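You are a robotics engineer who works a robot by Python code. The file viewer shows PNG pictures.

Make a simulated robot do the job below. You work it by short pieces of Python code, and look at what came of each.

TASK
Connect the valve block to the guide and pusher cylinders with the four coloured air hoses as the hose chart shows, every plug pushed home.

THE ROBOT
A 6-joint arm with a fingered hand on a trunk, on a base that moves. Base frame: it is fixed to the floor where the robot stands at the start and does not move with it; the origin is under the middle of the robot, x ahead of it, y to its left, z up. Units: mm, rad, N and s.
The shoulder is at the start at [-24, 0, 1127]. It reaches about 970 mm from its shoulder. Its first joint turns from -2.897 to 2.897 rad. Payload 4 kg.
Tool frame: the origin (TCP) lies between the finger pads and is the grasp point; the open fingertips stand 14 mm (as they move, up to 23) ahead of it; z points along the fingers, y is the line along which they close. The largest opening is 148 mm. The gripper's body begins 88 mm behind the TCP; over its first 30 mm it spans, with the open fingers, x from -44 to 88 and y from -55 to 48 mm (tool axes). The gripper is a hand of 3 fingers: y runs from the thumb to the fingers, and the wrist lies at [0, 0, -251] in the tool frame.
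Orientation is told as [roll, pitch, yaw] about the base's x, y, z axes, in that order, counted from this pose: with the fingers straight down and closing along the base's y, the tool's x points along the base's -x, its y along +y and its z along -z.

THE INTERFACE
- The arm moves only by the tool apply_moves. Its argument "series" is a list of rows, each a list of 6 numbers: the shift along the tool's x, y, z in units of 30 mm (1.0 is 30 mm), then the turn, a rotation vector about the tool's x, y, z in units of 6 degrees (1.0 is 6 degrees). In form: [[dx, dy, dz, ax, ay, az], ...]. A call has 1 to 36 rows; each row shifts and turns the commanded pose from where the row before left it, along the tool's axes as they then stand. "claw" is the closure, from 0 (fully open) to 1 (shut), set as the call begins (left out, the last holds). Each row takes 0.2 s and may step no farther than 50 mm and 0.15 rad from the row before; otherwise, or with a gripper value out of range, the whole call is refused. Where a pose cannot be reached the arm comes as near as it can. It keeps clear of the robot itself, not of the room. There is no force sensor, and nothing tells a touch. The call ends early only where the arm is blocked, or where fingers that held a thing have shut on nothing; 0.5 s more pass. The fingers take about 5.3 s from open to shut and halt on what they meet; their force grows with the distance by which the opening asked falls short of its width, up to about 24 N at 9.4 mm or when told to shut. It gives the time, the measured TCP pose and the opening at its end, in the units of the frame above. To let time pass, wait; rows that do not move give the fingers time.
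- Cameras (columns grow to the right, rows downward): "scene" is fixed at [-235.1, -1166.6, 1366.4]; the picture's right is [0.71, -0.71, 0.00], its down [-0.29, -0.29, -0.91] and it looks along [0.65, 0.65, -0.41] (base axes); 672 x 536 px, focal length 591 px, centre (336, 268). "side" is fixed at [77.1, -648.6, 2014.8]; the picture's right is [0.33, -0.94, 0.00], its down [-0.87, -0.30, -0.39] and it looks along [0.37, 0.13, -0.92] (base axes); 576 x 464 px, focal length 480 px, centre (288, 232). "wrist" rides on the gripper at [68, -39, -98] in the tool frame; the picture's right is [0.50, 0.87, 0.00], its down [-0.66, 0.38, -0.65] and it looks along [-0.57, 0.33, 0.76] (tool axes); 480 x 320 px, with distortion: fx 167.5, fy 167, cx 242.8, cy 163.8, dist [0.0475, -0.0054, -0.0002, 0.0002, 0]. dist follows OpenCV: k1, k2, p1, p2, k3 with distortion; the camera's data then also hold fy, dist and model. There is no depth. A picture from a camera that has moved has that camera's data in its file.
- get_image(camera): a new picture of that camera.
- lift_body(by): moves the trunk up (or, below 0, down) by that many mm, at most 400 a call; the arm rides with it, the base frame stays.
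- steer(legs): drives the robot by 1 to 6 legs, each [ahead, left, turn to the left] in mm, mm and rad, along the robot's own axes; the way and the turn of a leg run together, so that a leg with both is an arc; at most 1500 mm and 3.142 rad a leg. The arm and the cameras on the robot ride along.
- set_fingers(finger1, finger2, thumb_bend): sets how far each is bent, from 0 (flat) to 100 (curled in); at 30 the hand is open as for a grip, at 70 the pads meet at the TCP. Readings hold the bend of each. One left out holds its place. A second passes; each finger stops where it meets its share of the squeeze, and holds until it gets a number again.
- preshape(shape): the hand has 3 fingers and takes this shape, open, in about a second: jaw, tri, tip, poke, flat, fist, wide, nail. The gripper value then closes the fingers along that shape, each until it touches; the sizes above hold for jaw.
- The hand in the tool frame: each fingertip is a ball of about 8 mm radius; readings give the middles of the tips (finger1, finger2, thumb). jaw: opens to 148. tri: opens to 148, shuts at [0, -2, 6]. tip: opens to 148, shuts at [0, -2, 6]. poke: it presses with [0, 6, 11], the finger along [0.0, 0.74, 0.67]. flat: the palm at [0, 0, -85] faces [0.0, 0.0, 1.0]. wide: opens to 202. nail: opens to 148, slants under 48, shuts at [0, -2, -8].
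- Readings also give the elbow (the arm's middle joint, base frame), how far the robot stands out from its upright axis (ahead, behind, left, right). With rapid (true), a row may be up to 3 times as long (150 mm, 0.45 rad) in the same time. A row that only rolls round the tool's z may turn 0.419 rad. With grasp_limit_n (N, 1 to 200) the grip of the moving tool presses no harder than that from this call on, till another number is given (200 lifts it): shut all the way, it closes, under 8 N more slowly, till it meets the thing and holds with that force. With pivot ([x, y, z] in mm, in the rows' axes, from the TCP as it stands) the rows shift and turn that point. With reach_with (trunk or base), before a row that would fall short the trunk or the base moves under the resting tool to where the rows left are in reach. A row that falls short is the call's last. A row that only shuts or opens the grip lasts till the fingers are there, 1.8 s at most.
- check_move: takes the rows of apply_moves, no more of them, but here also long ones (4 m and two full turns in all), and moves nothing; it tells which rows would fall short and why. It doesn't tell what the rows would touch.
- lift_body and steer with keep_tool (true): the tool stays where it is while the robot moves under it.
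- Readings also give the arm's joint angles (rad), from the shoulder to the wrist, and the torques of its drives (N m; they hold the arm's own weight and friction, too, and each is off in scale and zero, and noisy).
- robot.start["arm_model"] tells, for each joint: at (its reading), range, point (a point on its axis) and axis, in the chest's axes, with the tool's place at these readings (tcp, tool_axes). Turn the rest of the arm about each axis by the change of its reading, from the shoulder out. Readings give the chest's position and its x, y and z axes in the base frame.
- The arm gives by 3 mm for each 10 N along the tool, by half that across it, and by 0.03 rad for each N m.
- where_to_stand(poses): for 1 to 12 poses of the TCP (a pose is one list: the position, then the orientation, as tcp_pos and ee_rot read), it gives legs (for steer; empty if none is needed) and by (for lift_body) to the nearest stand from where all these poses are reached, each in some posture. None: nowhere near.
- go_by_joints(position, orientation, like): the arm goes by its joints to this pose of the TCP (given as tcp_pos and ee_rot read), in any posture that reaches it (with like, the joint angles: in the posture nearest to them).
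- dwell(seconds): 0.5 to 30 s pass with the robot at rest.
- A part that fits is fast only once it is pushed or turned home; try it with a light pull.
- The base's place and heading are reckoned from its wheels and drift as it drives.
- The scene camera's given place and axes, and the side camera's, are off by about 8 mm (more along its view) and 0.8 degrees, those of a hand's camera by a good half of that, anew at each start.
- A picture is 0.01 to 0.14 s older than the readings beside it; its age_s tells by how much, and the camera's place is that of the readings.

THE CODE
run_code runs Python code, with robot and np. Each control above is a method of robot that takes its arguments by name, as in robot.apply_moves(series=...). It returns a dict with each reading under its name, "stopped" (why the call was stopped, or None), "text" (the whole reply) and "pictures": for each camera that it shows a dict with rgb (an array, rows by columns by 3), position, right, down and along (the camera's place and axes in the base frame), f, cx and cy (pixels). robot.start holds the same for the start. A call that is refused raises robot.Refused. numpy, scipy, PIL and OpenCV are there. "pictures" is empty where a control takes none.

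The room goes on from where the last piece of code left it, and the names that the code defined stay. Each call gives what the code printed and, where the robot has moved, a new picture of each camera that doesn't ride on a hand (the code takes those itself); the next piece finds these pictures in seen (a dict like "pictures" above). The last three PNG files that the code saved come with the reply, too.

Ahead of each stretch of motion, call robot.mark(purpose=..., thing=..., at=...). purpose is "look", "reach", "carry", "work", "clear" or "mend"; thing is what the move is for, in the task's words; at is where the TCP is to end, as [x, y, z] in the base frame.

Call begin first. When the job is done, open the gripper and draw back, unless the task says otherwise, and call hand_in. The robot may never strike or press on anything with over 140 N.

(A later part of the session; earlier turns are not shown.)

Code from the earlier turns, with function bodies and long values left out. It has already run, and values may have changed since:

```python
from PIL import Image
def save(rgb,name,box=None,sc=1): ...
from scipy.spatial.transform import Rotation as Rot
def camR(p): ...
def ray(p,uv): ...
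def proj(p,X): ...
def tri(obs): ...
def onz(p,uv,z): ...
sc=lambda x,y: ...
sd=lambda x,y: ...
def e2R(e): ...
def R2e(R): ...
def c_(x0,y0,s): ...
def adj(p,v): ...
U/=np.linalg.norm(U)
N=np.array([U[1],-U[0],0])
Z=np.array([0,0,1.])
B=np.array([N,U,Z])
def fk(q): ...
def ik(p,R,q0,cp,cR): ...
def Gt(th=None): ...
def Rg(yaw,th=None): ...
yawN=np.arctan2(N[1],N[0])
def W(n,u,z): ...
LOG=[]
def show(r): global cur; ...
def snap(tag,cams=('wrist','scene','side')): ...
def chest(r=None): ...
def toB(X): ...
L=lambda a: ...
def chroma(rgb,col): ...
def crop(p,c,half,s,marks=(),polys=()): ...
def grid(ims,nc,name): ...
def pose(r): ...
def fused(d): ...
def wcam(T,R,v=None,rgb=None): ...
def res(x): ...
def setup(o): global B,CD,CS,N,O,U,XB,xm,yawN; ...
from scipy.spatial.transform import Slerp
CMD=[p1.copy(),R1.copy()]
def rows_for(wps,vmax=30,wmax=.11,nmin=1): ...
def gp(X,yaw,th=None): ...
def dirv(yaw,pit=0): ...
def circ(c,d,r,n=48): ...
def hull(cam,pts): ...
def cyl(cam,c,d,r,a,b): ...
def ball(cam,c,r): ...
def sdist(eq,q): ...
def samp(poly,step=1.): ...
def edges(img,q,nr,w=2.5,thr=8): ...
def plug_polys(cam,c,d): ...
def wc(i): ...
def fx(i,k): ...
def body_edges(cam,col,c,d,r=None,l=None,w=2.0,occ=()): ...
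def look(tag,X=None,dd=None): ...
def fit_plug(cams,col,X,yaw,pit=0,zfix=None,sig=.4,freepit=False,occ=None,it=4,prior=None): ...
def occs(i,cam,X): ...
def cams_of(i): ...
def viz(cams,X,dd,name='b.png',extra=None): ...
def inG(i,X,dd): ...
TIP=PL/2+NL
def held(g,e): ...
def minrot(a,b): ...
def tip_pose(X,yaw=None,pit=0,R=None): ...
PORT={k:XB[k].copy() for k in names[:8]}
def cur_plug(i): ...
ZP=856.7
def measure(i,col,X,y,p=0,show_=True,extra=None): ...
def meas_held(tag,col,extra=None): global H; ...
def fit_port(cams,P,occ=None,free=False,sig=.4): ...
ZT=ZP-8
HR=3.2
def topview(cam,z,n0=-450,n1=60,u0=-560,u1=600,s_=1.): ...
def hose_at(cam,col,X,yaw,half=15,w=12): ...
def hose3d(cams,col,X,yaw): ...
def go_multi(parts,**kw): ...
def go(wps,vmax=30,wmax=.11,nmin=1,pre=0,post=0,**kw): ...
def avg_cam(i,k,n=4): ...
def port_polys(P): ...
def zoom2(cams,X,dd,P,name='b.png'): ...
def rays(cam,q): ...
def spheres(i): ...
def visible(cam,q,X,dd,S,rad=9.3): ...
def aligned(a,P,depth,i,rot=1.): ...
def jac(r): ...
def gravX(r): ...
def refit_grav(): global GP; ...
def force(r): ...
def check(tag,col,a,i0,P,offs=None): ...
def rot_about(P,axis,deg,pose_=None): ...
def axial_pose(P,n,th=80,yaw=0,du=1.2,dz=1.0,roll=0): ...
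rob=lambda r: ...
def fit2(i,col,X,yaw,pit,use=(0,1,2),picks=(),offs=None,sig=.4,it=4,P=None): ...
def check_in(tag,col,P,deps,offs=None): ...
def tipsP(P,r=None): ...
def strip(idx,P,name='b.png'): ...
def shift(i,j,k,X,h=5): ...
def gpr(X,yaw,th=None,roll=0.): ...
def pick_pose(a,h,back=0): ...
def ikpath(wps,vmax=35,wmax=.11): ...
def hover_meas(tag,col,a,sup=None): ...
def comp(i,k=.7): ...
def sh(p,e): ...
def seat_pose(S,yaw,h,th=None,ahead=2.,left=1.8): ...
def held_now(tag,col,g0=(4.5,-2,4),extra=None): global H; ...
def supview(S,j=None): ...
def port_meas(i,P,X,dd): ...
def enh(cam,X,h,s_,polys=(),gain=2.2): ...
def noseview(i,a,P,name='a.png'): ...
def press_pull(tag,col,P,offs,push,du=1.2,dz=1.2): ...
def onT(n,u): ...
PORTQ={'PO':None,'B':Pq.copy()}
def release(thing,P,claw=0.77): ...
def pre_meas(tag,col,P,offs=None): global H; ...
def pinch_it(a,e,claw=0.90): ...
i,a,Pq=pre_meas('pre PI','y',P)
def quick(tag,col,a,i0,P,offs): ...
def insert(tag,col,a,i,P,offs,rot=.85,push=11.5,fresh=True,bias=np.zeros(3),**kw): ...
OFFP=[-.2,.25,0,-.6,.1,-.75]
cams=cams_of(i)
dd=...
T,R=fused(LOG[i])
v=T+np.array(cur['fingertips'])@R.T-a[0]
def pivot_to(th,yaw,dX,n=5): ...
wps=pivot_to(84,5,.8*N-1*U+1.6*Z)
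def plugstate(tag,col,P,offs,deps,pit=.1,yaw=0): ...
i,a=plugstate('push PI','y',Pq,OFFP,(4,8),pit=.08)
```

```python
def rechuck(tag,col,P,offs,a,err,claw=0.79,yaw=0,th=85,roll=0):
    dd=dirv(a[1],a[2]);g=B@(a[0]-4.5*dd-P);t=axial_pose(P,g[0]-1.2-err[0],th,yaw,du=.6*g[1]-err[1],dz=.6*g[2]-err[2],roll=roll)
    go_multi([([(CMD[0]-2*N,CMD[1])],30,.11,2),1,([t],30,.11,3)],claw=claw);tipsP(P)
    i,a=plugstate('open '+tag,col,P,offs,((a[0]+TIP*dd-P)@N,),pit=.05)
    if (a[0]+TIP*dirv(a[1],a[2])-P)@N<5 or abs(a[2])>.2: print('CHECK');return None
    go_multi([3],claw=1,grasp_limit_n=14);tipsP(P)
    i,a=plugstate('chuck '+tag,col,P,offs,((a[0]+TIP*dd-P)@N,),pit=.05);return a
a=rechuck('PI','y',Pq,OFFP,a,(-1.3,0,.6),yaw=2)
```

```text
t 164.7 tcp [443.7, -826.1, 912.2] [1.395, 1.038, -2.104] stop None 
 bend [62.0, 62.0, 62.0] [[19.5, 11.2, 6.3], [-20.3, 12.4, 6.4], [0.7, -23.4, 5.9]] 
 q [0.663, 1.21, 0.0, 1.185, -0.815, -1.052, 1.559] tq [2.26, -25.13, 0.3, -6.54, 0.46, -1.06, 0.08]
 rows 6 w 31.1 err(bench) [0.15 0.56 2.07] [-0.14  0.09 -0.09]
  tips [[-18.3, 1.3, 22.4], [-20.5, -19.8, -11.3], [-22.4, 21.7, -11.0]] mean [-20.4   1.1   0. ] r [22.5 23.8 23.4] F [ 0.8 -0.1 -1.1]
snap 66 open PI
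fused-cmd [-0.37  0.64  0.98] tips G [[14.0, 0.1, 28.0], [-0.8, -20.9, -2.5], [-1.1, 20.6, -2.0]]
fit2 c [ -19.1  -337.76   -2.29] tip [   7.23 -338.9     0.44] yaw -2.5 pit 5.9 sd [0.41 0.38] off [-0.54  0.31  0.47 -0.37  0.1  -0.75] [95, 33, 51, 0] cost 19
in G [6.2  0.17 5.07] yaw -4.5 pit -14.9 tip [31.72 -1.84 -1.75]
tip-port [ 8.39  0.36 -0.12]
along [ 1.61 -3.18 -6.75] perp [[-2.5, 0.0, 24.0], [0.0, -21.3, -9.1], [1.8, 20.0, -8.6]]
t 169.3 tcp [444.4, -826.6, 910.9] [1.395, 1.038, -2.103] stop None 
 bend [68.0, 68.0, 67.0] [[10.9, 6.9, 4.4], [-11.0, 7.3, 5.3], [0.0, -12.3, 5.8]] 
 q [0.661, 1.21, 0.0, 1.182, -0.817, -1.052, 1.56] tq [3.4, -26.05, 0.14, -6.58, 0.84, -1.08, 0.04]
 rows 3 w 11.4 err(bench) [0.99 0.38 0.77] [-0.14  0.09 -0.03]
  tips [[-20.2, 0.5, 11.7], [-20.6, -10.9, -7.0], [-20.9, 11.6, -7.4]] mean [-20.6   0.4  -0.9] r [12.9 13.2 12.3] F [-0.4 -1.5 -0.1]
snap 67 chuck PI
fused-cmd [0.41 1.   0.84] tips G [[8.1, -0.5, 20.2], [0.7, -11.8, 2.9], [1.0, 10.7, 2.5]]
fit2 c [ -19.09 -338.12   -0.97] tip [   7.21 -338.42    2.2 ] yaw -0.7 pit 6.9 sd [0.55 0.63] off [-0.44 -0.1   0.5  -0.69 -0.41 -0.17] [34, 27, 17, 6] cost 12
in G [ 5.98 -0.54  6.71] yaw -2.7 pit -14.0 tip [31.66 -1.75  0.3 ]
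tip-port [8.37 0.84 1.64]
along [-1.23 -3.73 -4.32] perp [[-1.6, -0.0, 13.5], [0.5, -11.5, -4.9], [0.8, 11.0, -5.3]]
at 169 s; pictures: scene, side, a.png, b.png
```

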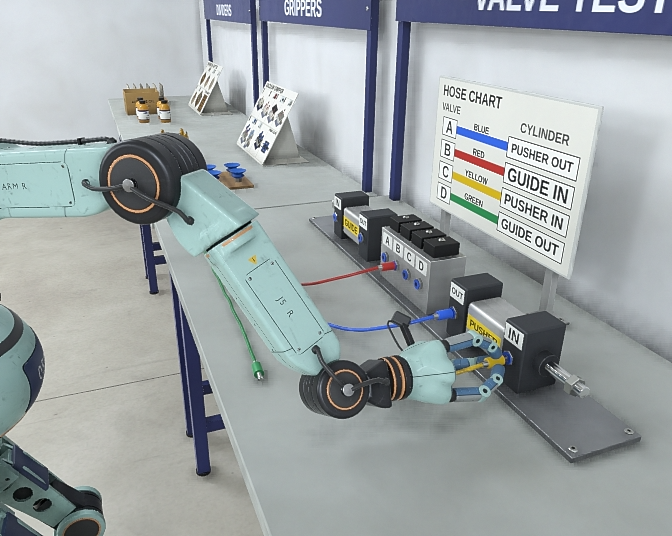

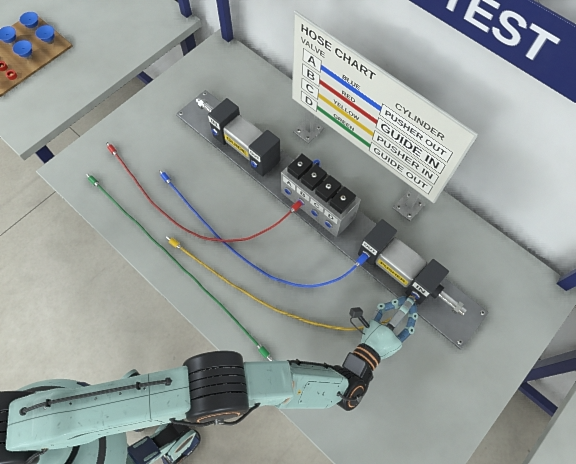

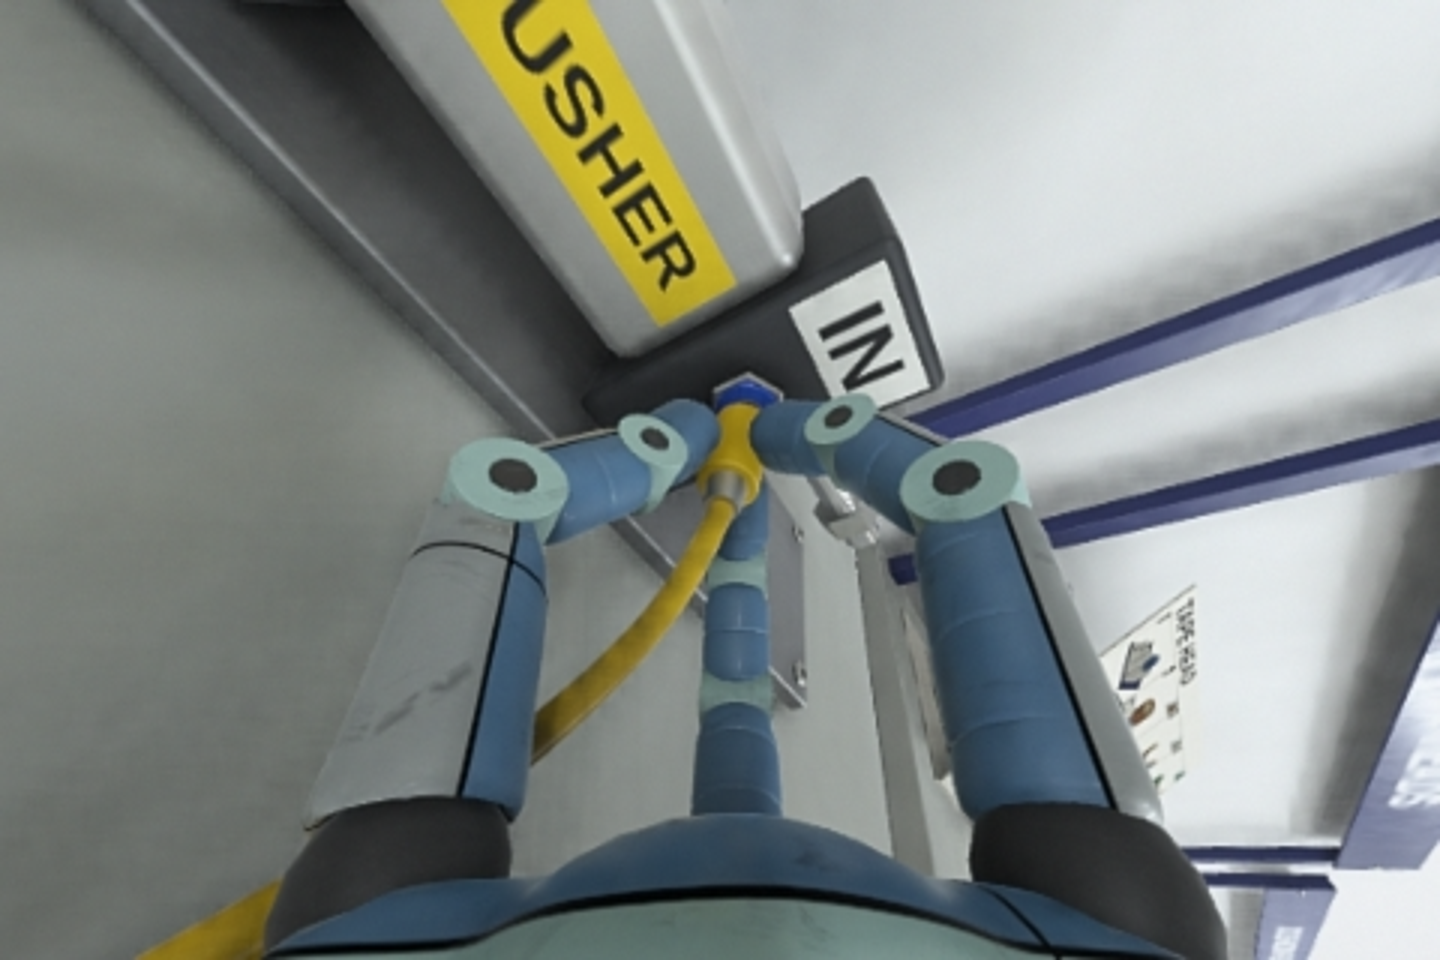

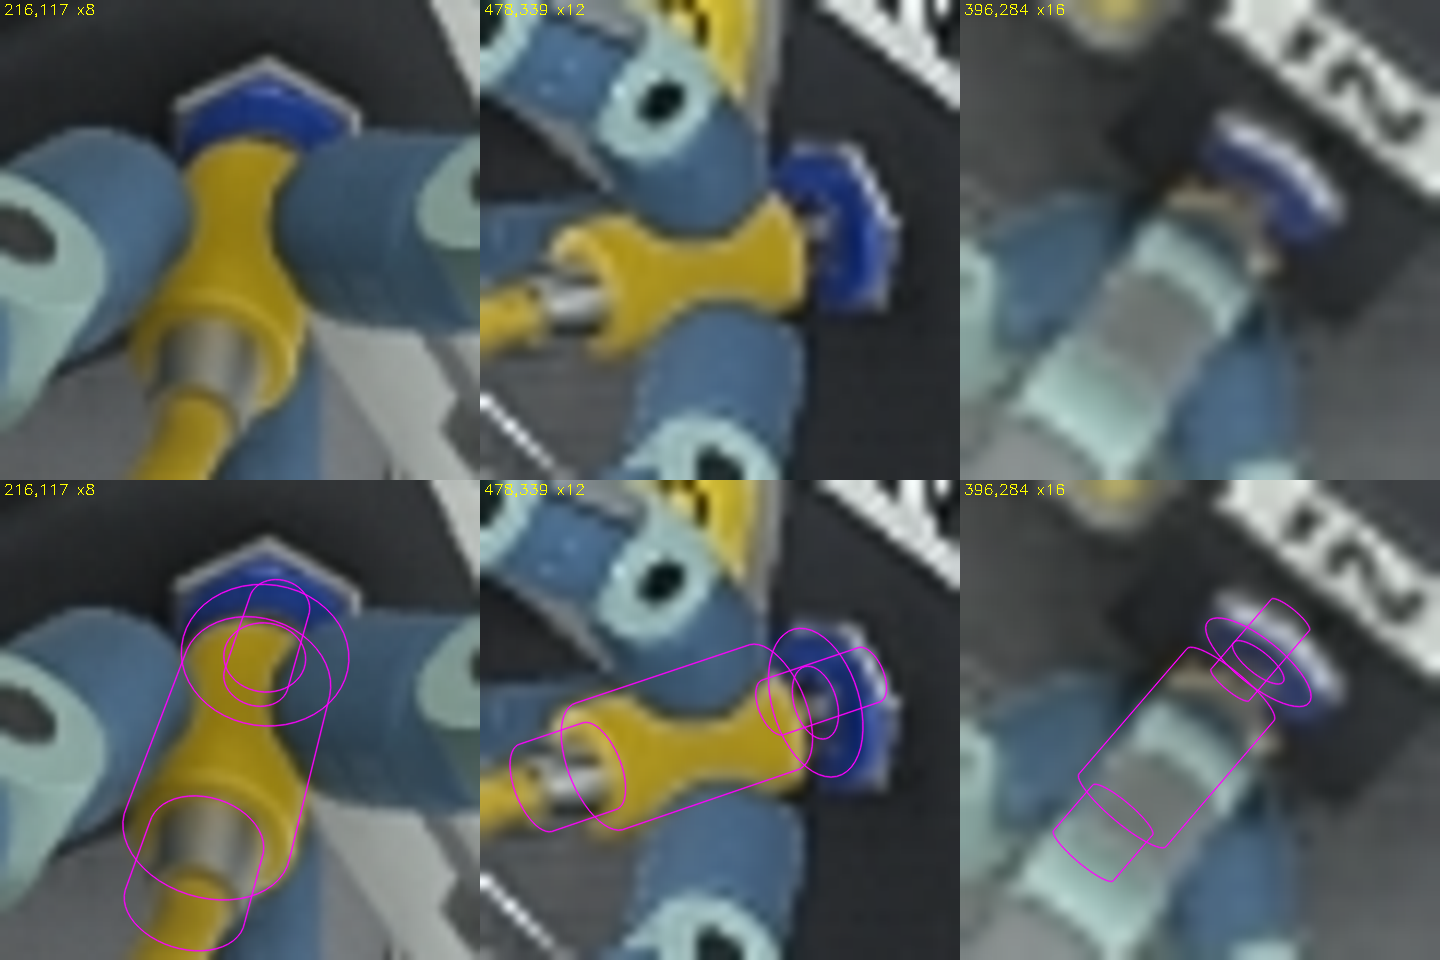

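```python
press_pull('PI','y',Pq,OFFP,14.5,du=-.3,dz=1.8)
```

```text
t 170.4 tcp [451.5, -829.5, 911.6] [1.395, 1.037, -2.106] stop None 
 bend [68.0, 68.0, 67.0] [[11.0, 6.4, 4.9], [-11.0, 7.3, 5.3], [0.0, -12.3, 5.8]] 
 q [0.653, 1.227, 0.0, 1.138, -0.822, -1.026, 1.583] tq [-1.77, -28.4, 0.12, -9.07, 0.97, -0.99, 0.02]
 rows 4 w 12.0 err(bench) [-5.84  0.89 -0.33] [-0.2  0.1 -0.2]
  tips [[-12.1, 1.2, 12.2], [-13.0, -10.7, -6.3], [-13.2, 11.8, -6.7]] mean [-12.7   0.8  -0.2] r [12.7 13.2 12.3] F [13.2 -1.6 -1.3]
snap 68 press PI
fused-cmd [-6.08  0.68 -0.56] tips G [[8.4, -0.0, 19.8], [0.7, -11.8, 2.9], [1.0, 10.7, 2.5]]
fit2 c [ -12.74 -339.32   -0.9 ] tip [  13.7  -339.01    0.88] yaw 0.7 pit 3.8 sd [0.48 0.64] off [ 0.06  0.74  0.61 -0.12  0.1  -0.75] [36, 34, 18, 0] cost 17
  tip-port [14.86  0.26  0.31]
tips [[-12.3, 1.0, 12.0], [-13.2, -10.9, -6.5], [-13.4, 11.6, -6.9]]
t 171.3 tcp [448.3, -828.1, 910.6] [1.398, 1.036, -2.101] stop None 
 bend [68.0, 68.0, 67.0] [[10.6, 7.1, 5.4], [-11.0, 7.3, 5.3], [0.0, -12.3, 5.8]] 
 q [0.658, 1.215, 0.0, 1.162, -0.817, -1.042, 1.569] tq [4.69, -23.78, 0.31, -4.53, 0.25, -1.11, 0.06]
 rows 3 w 11.4 err(bench) [ 3.74  0.88 -1.33] [-0.27  0.02 -0.06]
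  tips [[-15.1, 0.4, 11.2], [-16.4, -10.7, -7.3], [-16.7, 11.8, -7.7]] mean [-16.1   0.5  -1.3] r [12.8 13.2 12.3] F [-7.9  0.7 -0.7]
snap 69 pull PI
fused-cmd [ 4.54  0.68 -0.73] tips G [[8.9, -0.8, 19.6], [0.7, -11.8, 2.9], [1.0, 10.7, 2.5]]
fit2 c [ -13.18 -339.14   -0.79] tip [  13.27 -339.21    0.9 ] yaw -0.2 pit 3.7 sd [0.47 0.55] off [-0.17 -0.13  0.38  0.02  0.1  -0.75] [34, 34, 17, 0] cost 18
  tip-port [14.43  0.05  0.33]
tips [[-14.3, 0.2, 11.8], [-15.6, -10.9, -6.7], [-15.9, 11.6, -7.1]]
shift px [-0.23 -0.39] along N mm -0.23516252342444574
at 171 s; pictures: scene, side, a.png, b.png, c.png
```

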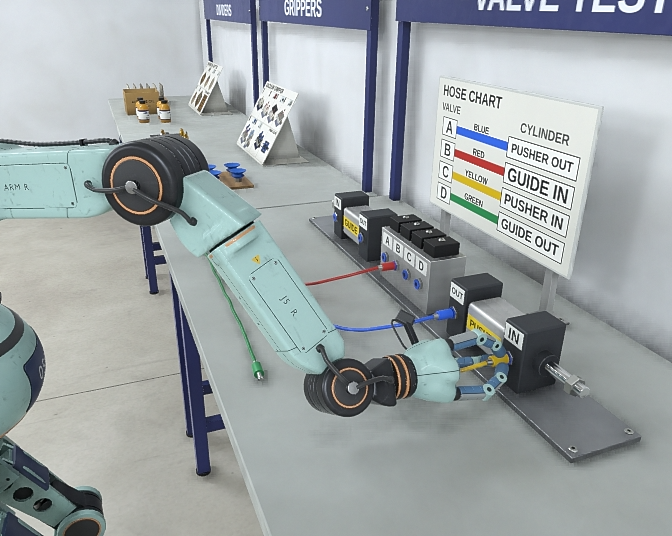

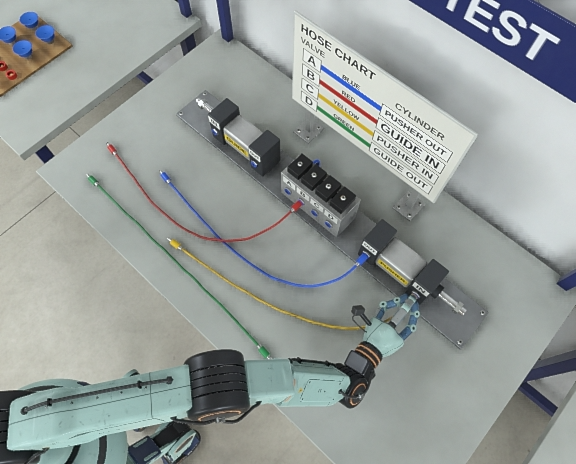

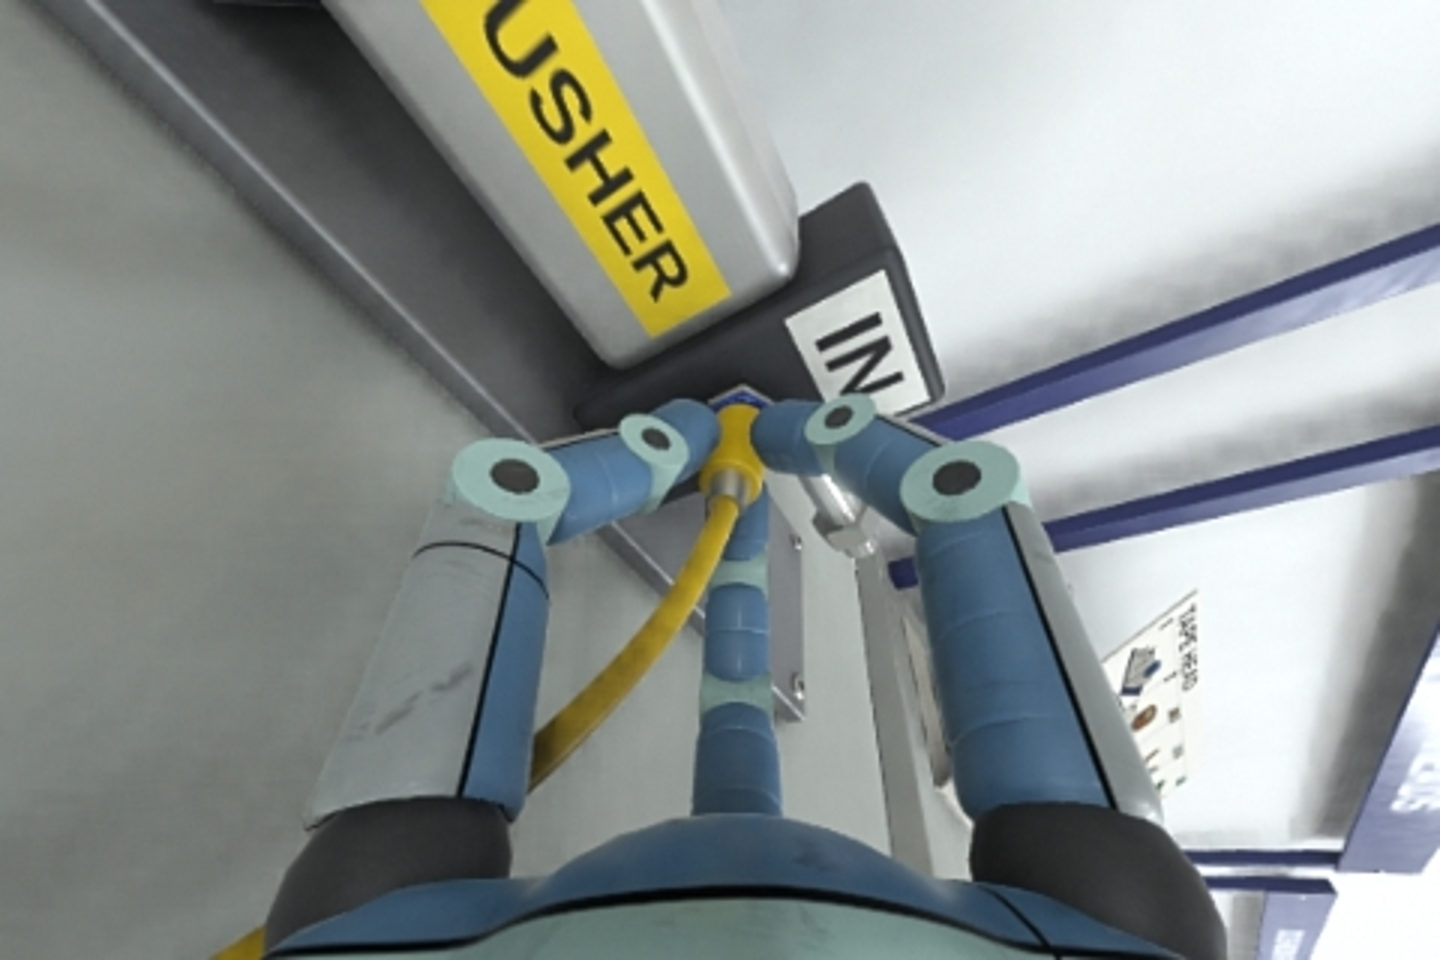

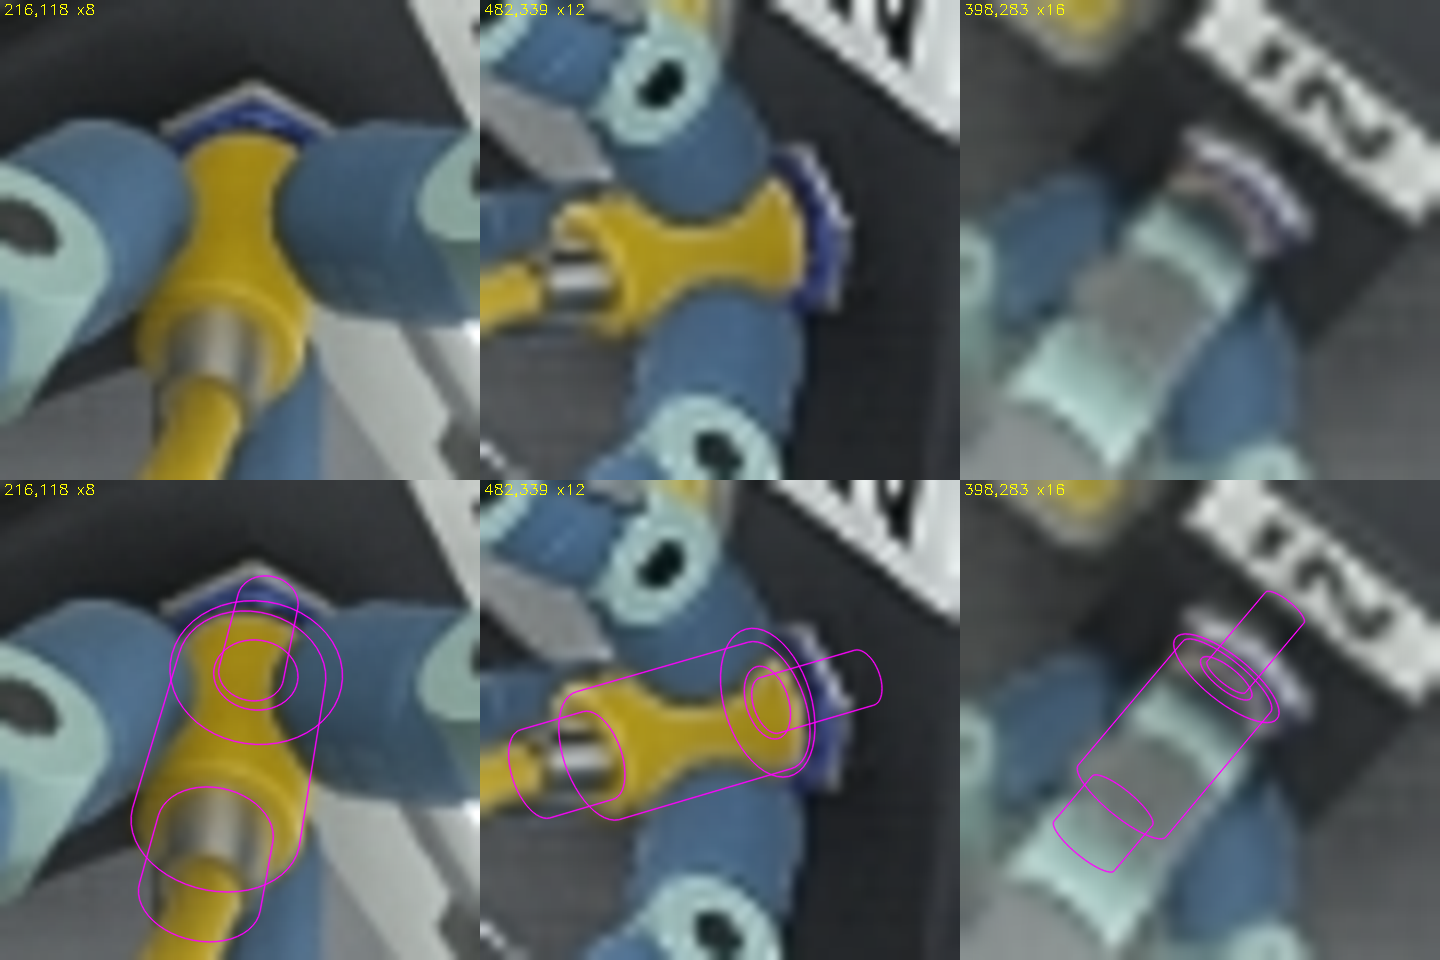

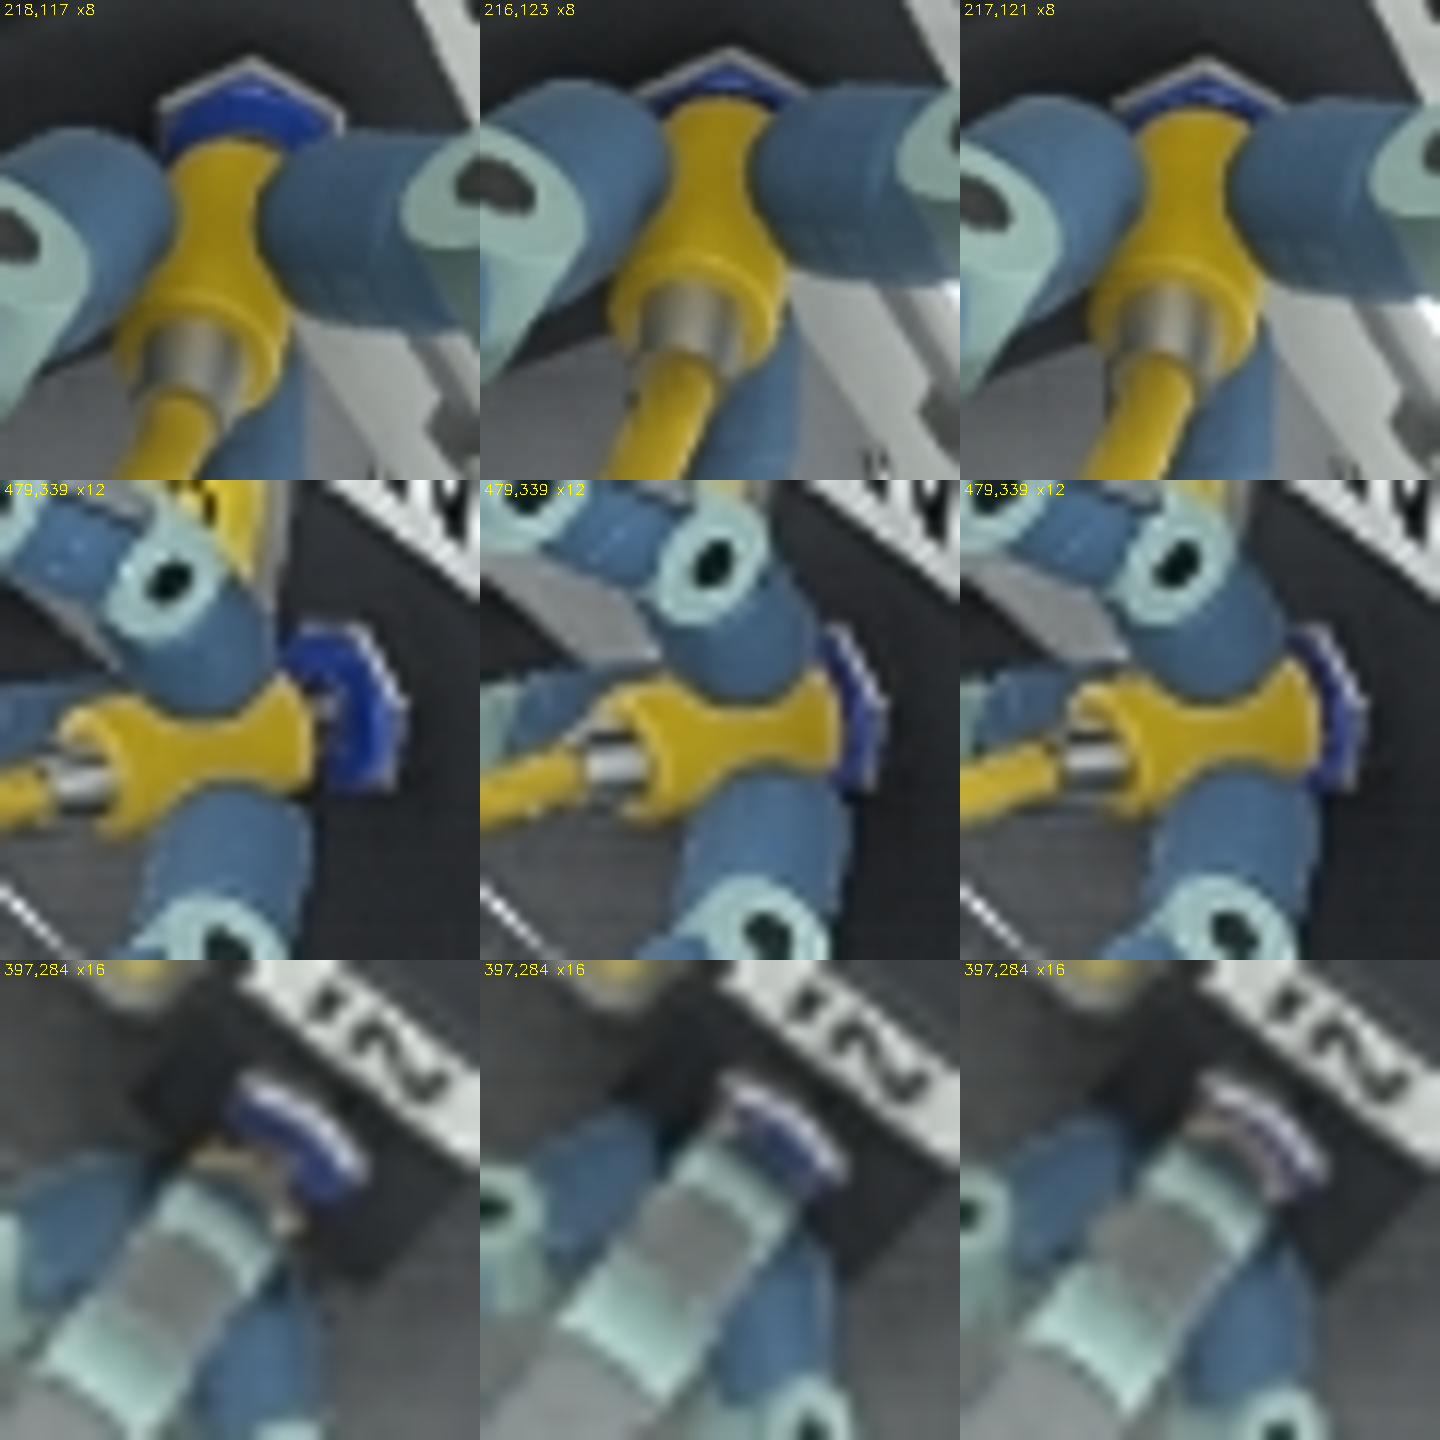

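```python
PORTQ['PI']=Pq.copy();i=len(LOG)-1
Image.fromarray(topview(fx(i,'side'),ZP,s_=1.25)).save('a.png')
c=fx(i,'side')
yL=fit_plug([c],'y',onz(c,np.array([175,244.]),ZP),yawN+np.radians(95),zfix=ZP)
bL=fit_plug([c],'b',onT(-173,363),yawN+np.radians(83),zfix=ZP)
rL=fit_plug([c],'r',onT(-215,540),yawN+np.radians(82),zfix=ZP)
gL=fit_plug([c],'g',onT(-313,500),yawN+np.radians(90),zfix=ZP)
for u,n in ((200,-242),(230,-246),(260,-248)): hose_at(c,'r',onT(n,u),yawN+np.radians(98))
w1=gpr(Pq-32*N+42*Z,yawN,76);w2=gpr(W(-150,-130,75),yawN+np.radians(40),66);w2b=gpr(W(-255,120,40),yawN+np.radians(82),64);w3=pick_pose(yL,28,6)
qs=ikpath([w1,w2,w2b,w3]);print(qs[-1])
for nm,a_ in (('bL',bL),('rL',rL),('gL',gL)):
    for dy in (-30,0,30): print(nm,dy,*ik(*gpr(a_[0],a_[1]+np.radians(dy)),qs[-1],*chest()))
for k in ('GI','GO','A'):
    for th in (64,85): print(k,th,*ik(*axial_pose(PORT[k],-10,th),[-.3,1,0,1.3,.5,-.9,.6],*chest()))
```

```text
plug [ 420.12 -233.83  856.7 ] [-287.89  194.31  -54.34] yaw 95.39127568004082 pit -9.395485790128661e-06 off [-0.   -0.01] [18]
plug [ 591.44 -127.51  856.7 ] [-173.91  360.62  -54.34] yaw 79.63728260322934 pit -3.5922265624740357e-06 off [-0.   -0.01] [15]
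plug [624.36  49.98 856.7 ] [-215.28  536.34  -54.34] yaw 81.96589717583524 pit -2.4110468595186062e-05 off [-0.   -0.01] [16]
plug [517.72  53.19 856.7 ] [-314.18  496.33  -54.34] yaw 89.44387893538676 pit -7.962920523425588e-06 off [-0.   -0.01] [15]
hose [-239.43  200.36  -59.14] yaw 104.7 width 8.3
hose [-245.31  230.1   -59.14] yaw 97.7 width 8.2
hose [-247.57  260.06  -59.14] yaw 91.8 width 8.2
rows 24 err 0.0 min [ 0.16  0.64  0.    1.24 -1.97 -1.27  1.48] max [ 0.71  1.14  0.    1.88 -0.84 -0.88  1.79] step [0.05 0.07 0.   0.09 0.1  0.06 0.05]
[ 0.16  0.83  0.    1.79 -1.97 -1.27  1.48]
bL -30 [-0.32  0.86  0.    1.9  -0.61 -0.88  1.17] 1.8644435226352274e-13
bL 0 [-0.18  0.97  0.    1.56 -1.49 -0.98  1.6 ] 2.6927760540137436e-13
bL 30 [-0.16  1.22  0.    0.91 -2.05 -1.4   1.93] 3.9093088108076945e-13
rL -30 [-0.66  0.94  0.    1.7  -0.28 -0.71  1.08] 2.2443612666086652e-13
rL 0 [-0.48  1.03  0.    1.42 -1.32 -0.81  1.65] 4.999454367847122e-13
rL 30 [-0.42  1.33  0.    0.7  -1.99 -1.27  2.11] 4.043848652155168e-13
gL -30 [-0.66  0.85  0.    2.03 -0.37 -0.94  1.03] 3.3743920926179346e-13
gL 0 [-0.47  0.91  0.    1.76 -1.28 -0.93  1.4 ] 4.534740803156947e-13
gL 30 [-0.43  1.09  0.    1.26 -1.96 -1.23  1.77] 4.289950696120648e-13
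GI 64 [-0.52  0.97  0.    1.38  0.94 -0.64  0.4 ] 2.946158818059515e-13
GI 85 [-0.53  1.12  0.    1.38  0.63 -1.07  0.69] 2.7576165249759474e-13
GO 64 [-0.28  0.85  0.    1.66  0.46 -0.65  0.76] 2.612890010565837e-13
GO 85 [-0.29  1.02  0.    1.65  0.32 -1.16  0.9 ] 2.944565567560964e-13
A 64 [-0.06  0.81  0.    1.74  0.11 -0.66  0.98] 2.596038987292825e-13
A 85 [-0.06  0.99  0.    1.73  0.08 -1.2   1.02] 3.528831748593732e-13
at 171 s; pictures: a.png
```

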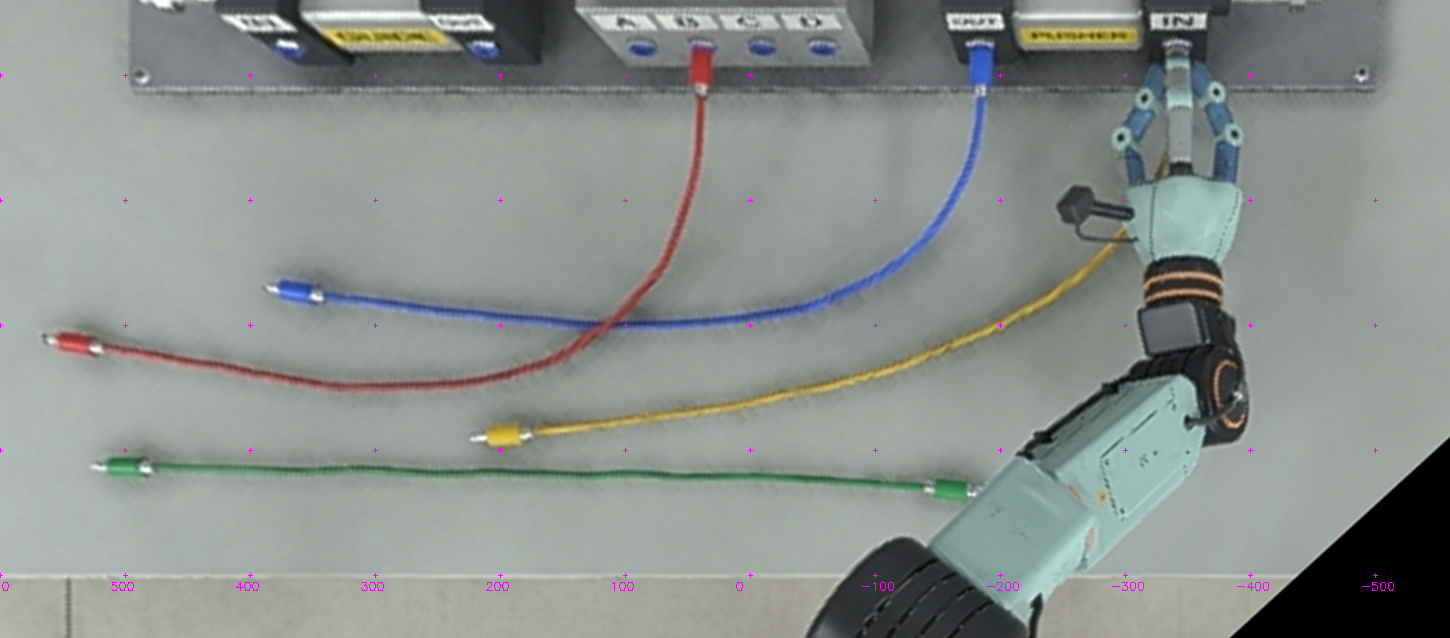

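```python
w1=release('yellow hose plug in pusher IN',Pq,claw=0.785)
robot.mark(purpose='reach',thing='yellow hose, free plug',at=L(pick_pose(yL,0.5)[0]))
go([w1,w2,w2b,w3],vmax=36,wmax=.11)
i,yL=hover_meas('over yL','y',yL)
cams=cams_of(i)
for c in cams:
    try: hose_at(c,'r',onT(-242,210),yawN+np.radians(102))
    except Exception as ex: print(ex)
```

```text
t 172.4 tcp [447.0, -828.6, 913.4] [1.396, 1.036, -2.103] stop None 
 bend [61.0, 61.0, 61.0] [[21.1, 12.1, 5.4], [-21.7, 12.0, 6.6], [-0.3, -23.8, 5.2]] 
 q [0.658, 1.216, 0.0, 1.162, -0.819, -1.04, 1.571] tq [2.02, -25.31, 0.31, -6.33, 0.52, -1.03, 0.04]
 rows 3 w 34.3 err(bench) [-1.24 -0.1   1.47] [-0.26  0.08 -0.08]
  tips [[-15.0, 0.4, 25.5], [-16.4, -21.1, -11.4], [-19.1, 20.5, -10.9]] mean [-16.9  -0.    1.1] r [24.3 24.8 23.8] F [ 0.7 -0.2 -1.2]
t 177.7 tcp [417.0, -245.7, 895.0] [0.764, 0.922, -1.0] stop None 
 bend [61.0, 61.0, 61.0] [[21.1, 12.1, 5.4], [-21.7, 12.0, 6.6], [-0.3, -23.8, 5.2]] 
 q [0.161, 0.838, 0.0, 1.78, -1.972, -1.269, 1.482] tq [0.15, -20.7, 0.15, -3.8, 0.35, -1.06, 0.08]
 rows 24 w 33.9 err(bench) [ 0.43 -0.18 -0.23] [ 0.11  0.1  -0.2 ]
snap 70 over yL
fused-cmd [ 0.17  0.32 -0.46]
plug [ 421.51 -230.58  856.71] [-287.93  197.84  -54.33] yaw 96.77235010028296 pit 0.00030792035895482815 off [-0.29  0.13  0.08 -0.07 -0.94 -0.74] [32, 1, 12]
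hose [-248.3   208.66  -59.14] yaw 85.5 width 4.9
hose [-233.71  211.76  -59.14] yaw 106.6 width 6.5
hose [-241.68  210.07  -59.14] yaw 103.5 width 8.5
at 178 s; pictures: scene, side, b.png, a.png
```

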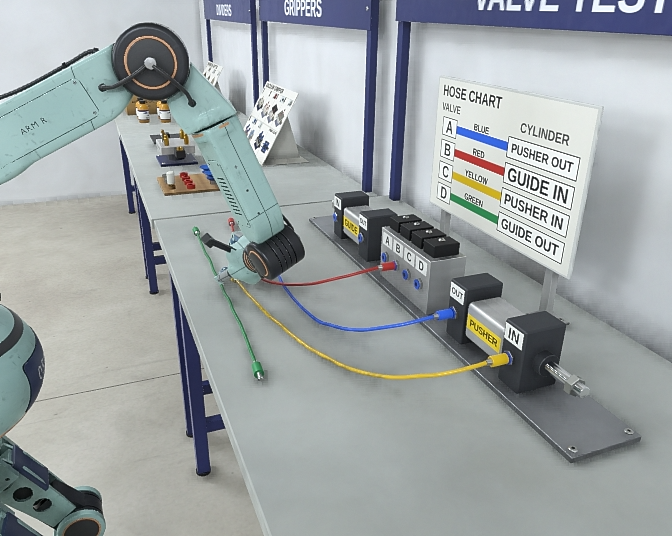

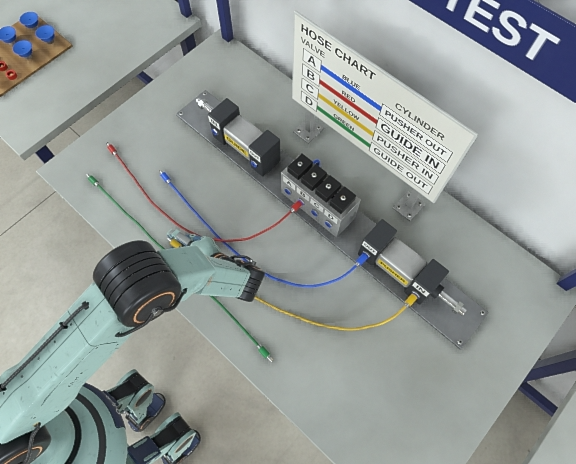

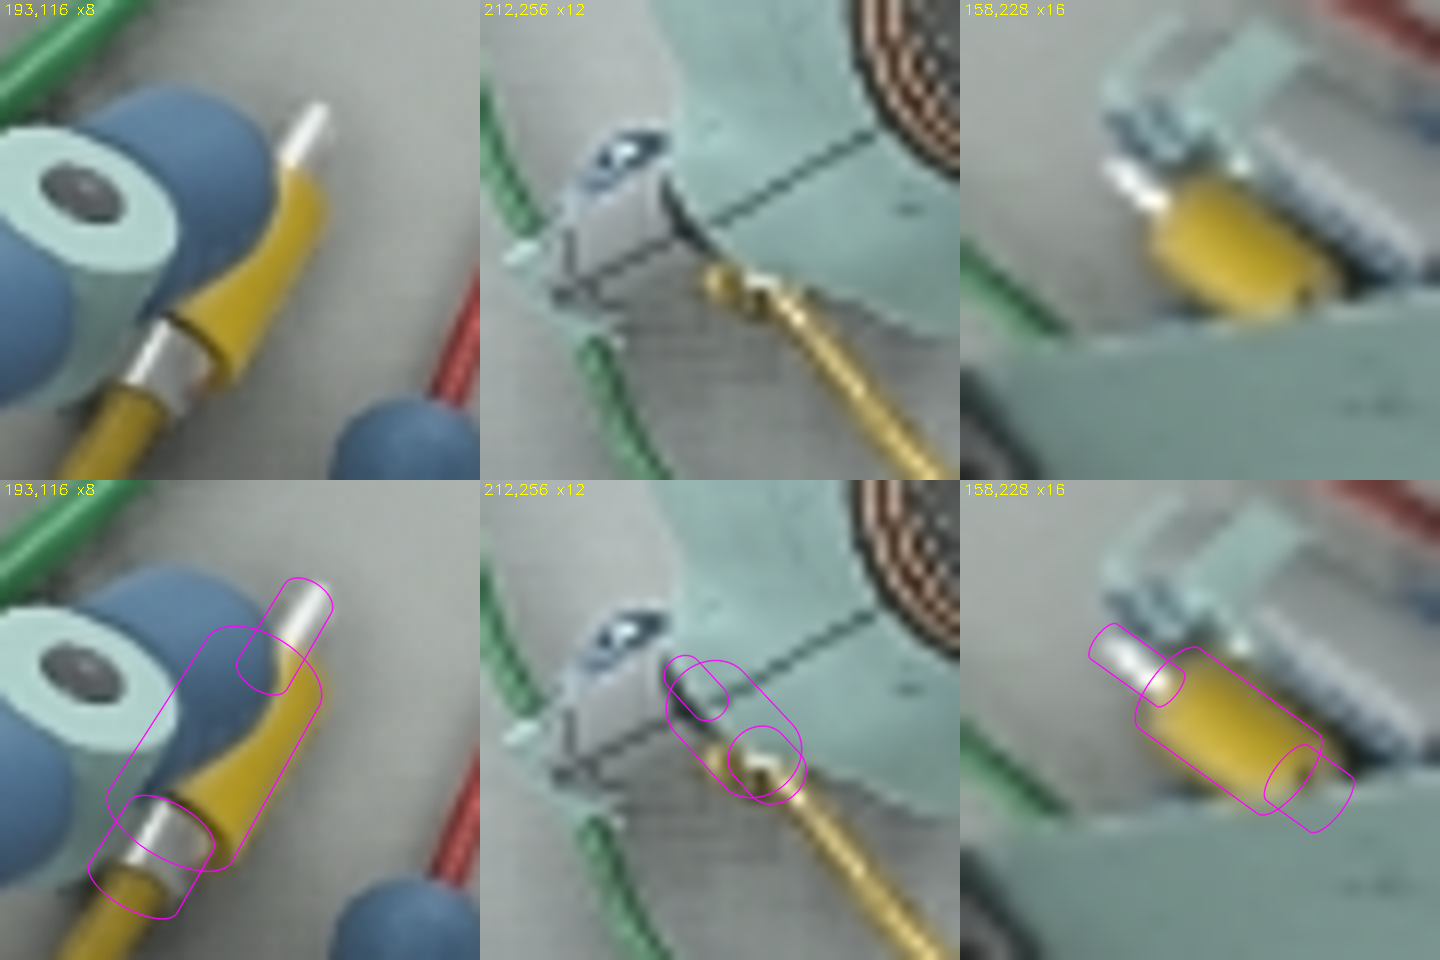

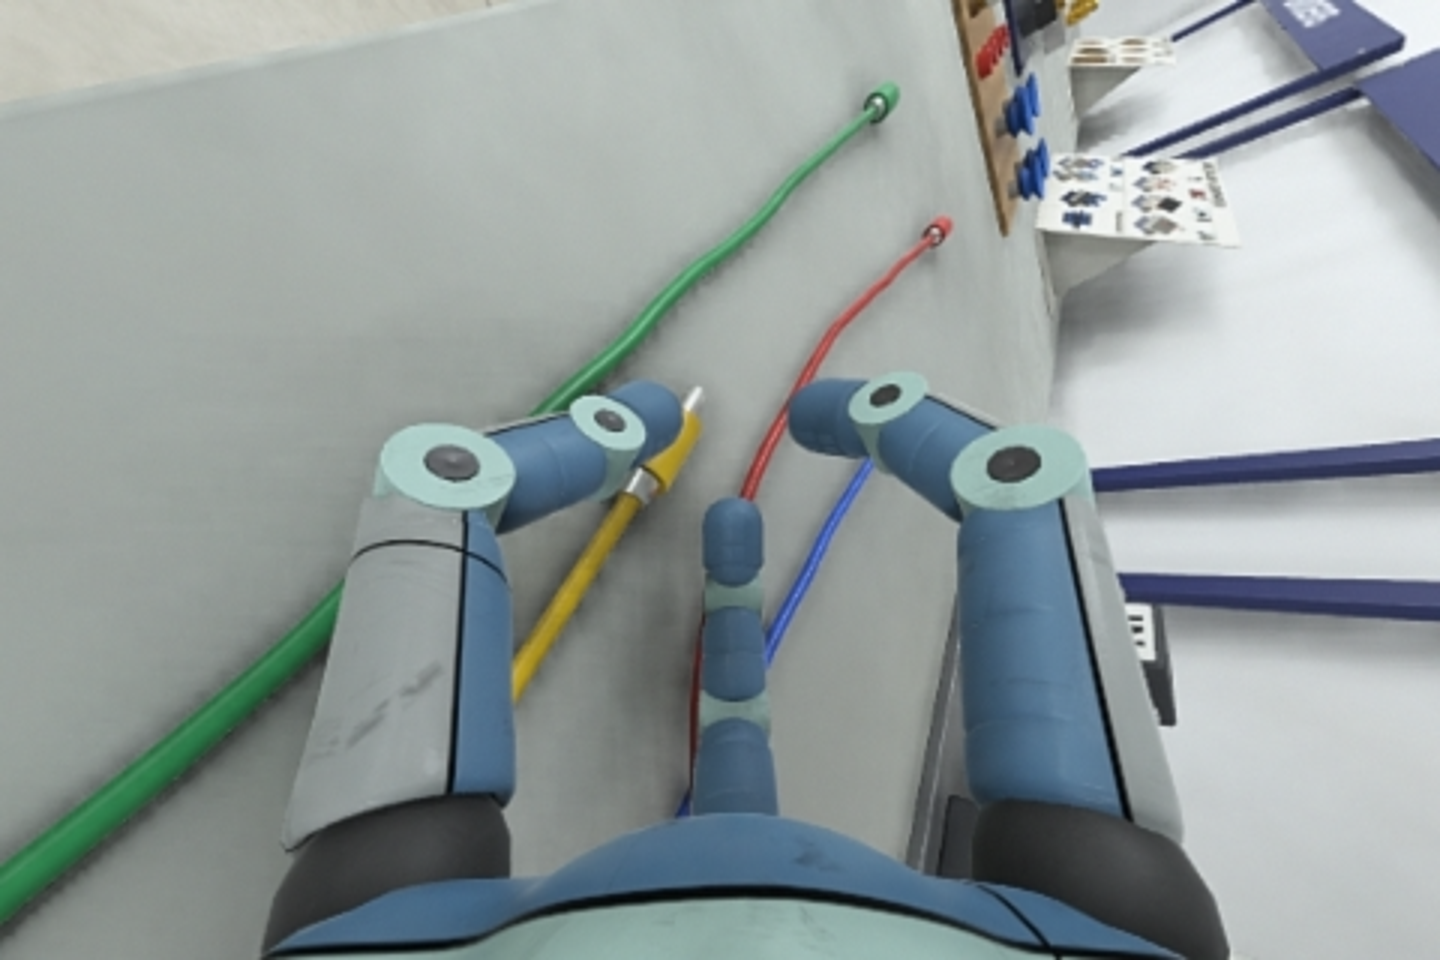

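```python
for u,n,y in ((225,-244,99),(235,-246,97),(245,-247,95),(255,-247,93)):
    print(u,proj(cams[0],onT(n,u))*3)
    hose_at(cams[0],'r',onT(n,u),yawN+np.radians(y),half=6);hose_at(fx(69,'side'),'r',onT(n,u-3),yawN+np.radians(y),half=9)
for u,n,y in ((190,-237,106),(200,-239,104),(210,-242,102),(220,-244,100)): hose_at(fx(69,'side'),'r',onT(n,u-3),yawN+np.radians(y),half=12)
Image.fromarray(topview(cams[0],ZT+HR,-350,-180,120,320,5)).save('a.png')
```

```text
225 [758.9  488.88]
hose [-245.33  224.79  -59.14] yaw 75.1 width 8.3
hose [-244.18  221.97  -59.14] yaw 99.7 width 8.3
235 [766.41 468.19]
hose [-245.53  235.06  -59.14] yaw 98.3 width 8.2
hose [-245.71  232.04  -59.14] yaw 97.3 width 8.3
245 [774.67 450.28]
hose [-246.71  245.03  -59.14] yaw 95.2 width 8.0
hose [-246.74  242.02  -59.14] yaw 94.2 width 8.2
255 [783.58 435.06]
hose [-247.41  254.98  -59.14] yaw 93.0 width 7.8
hose [-247.32  251.98  -59.14] yaw 92.5 width 8.2
hose [-235.9   187.31  -59.14] yaw 105.8 width 8.2
hose [-238.62  197.1   -59.14] yaw 105.4 width 8.2
hose [-241.17  207.18  -59.14] yaw 103.1 width 8.2
hose [-243.26  217.13  -59.14] yaw 100.7 width 8.2
at 178 s; pictures: a.png
```

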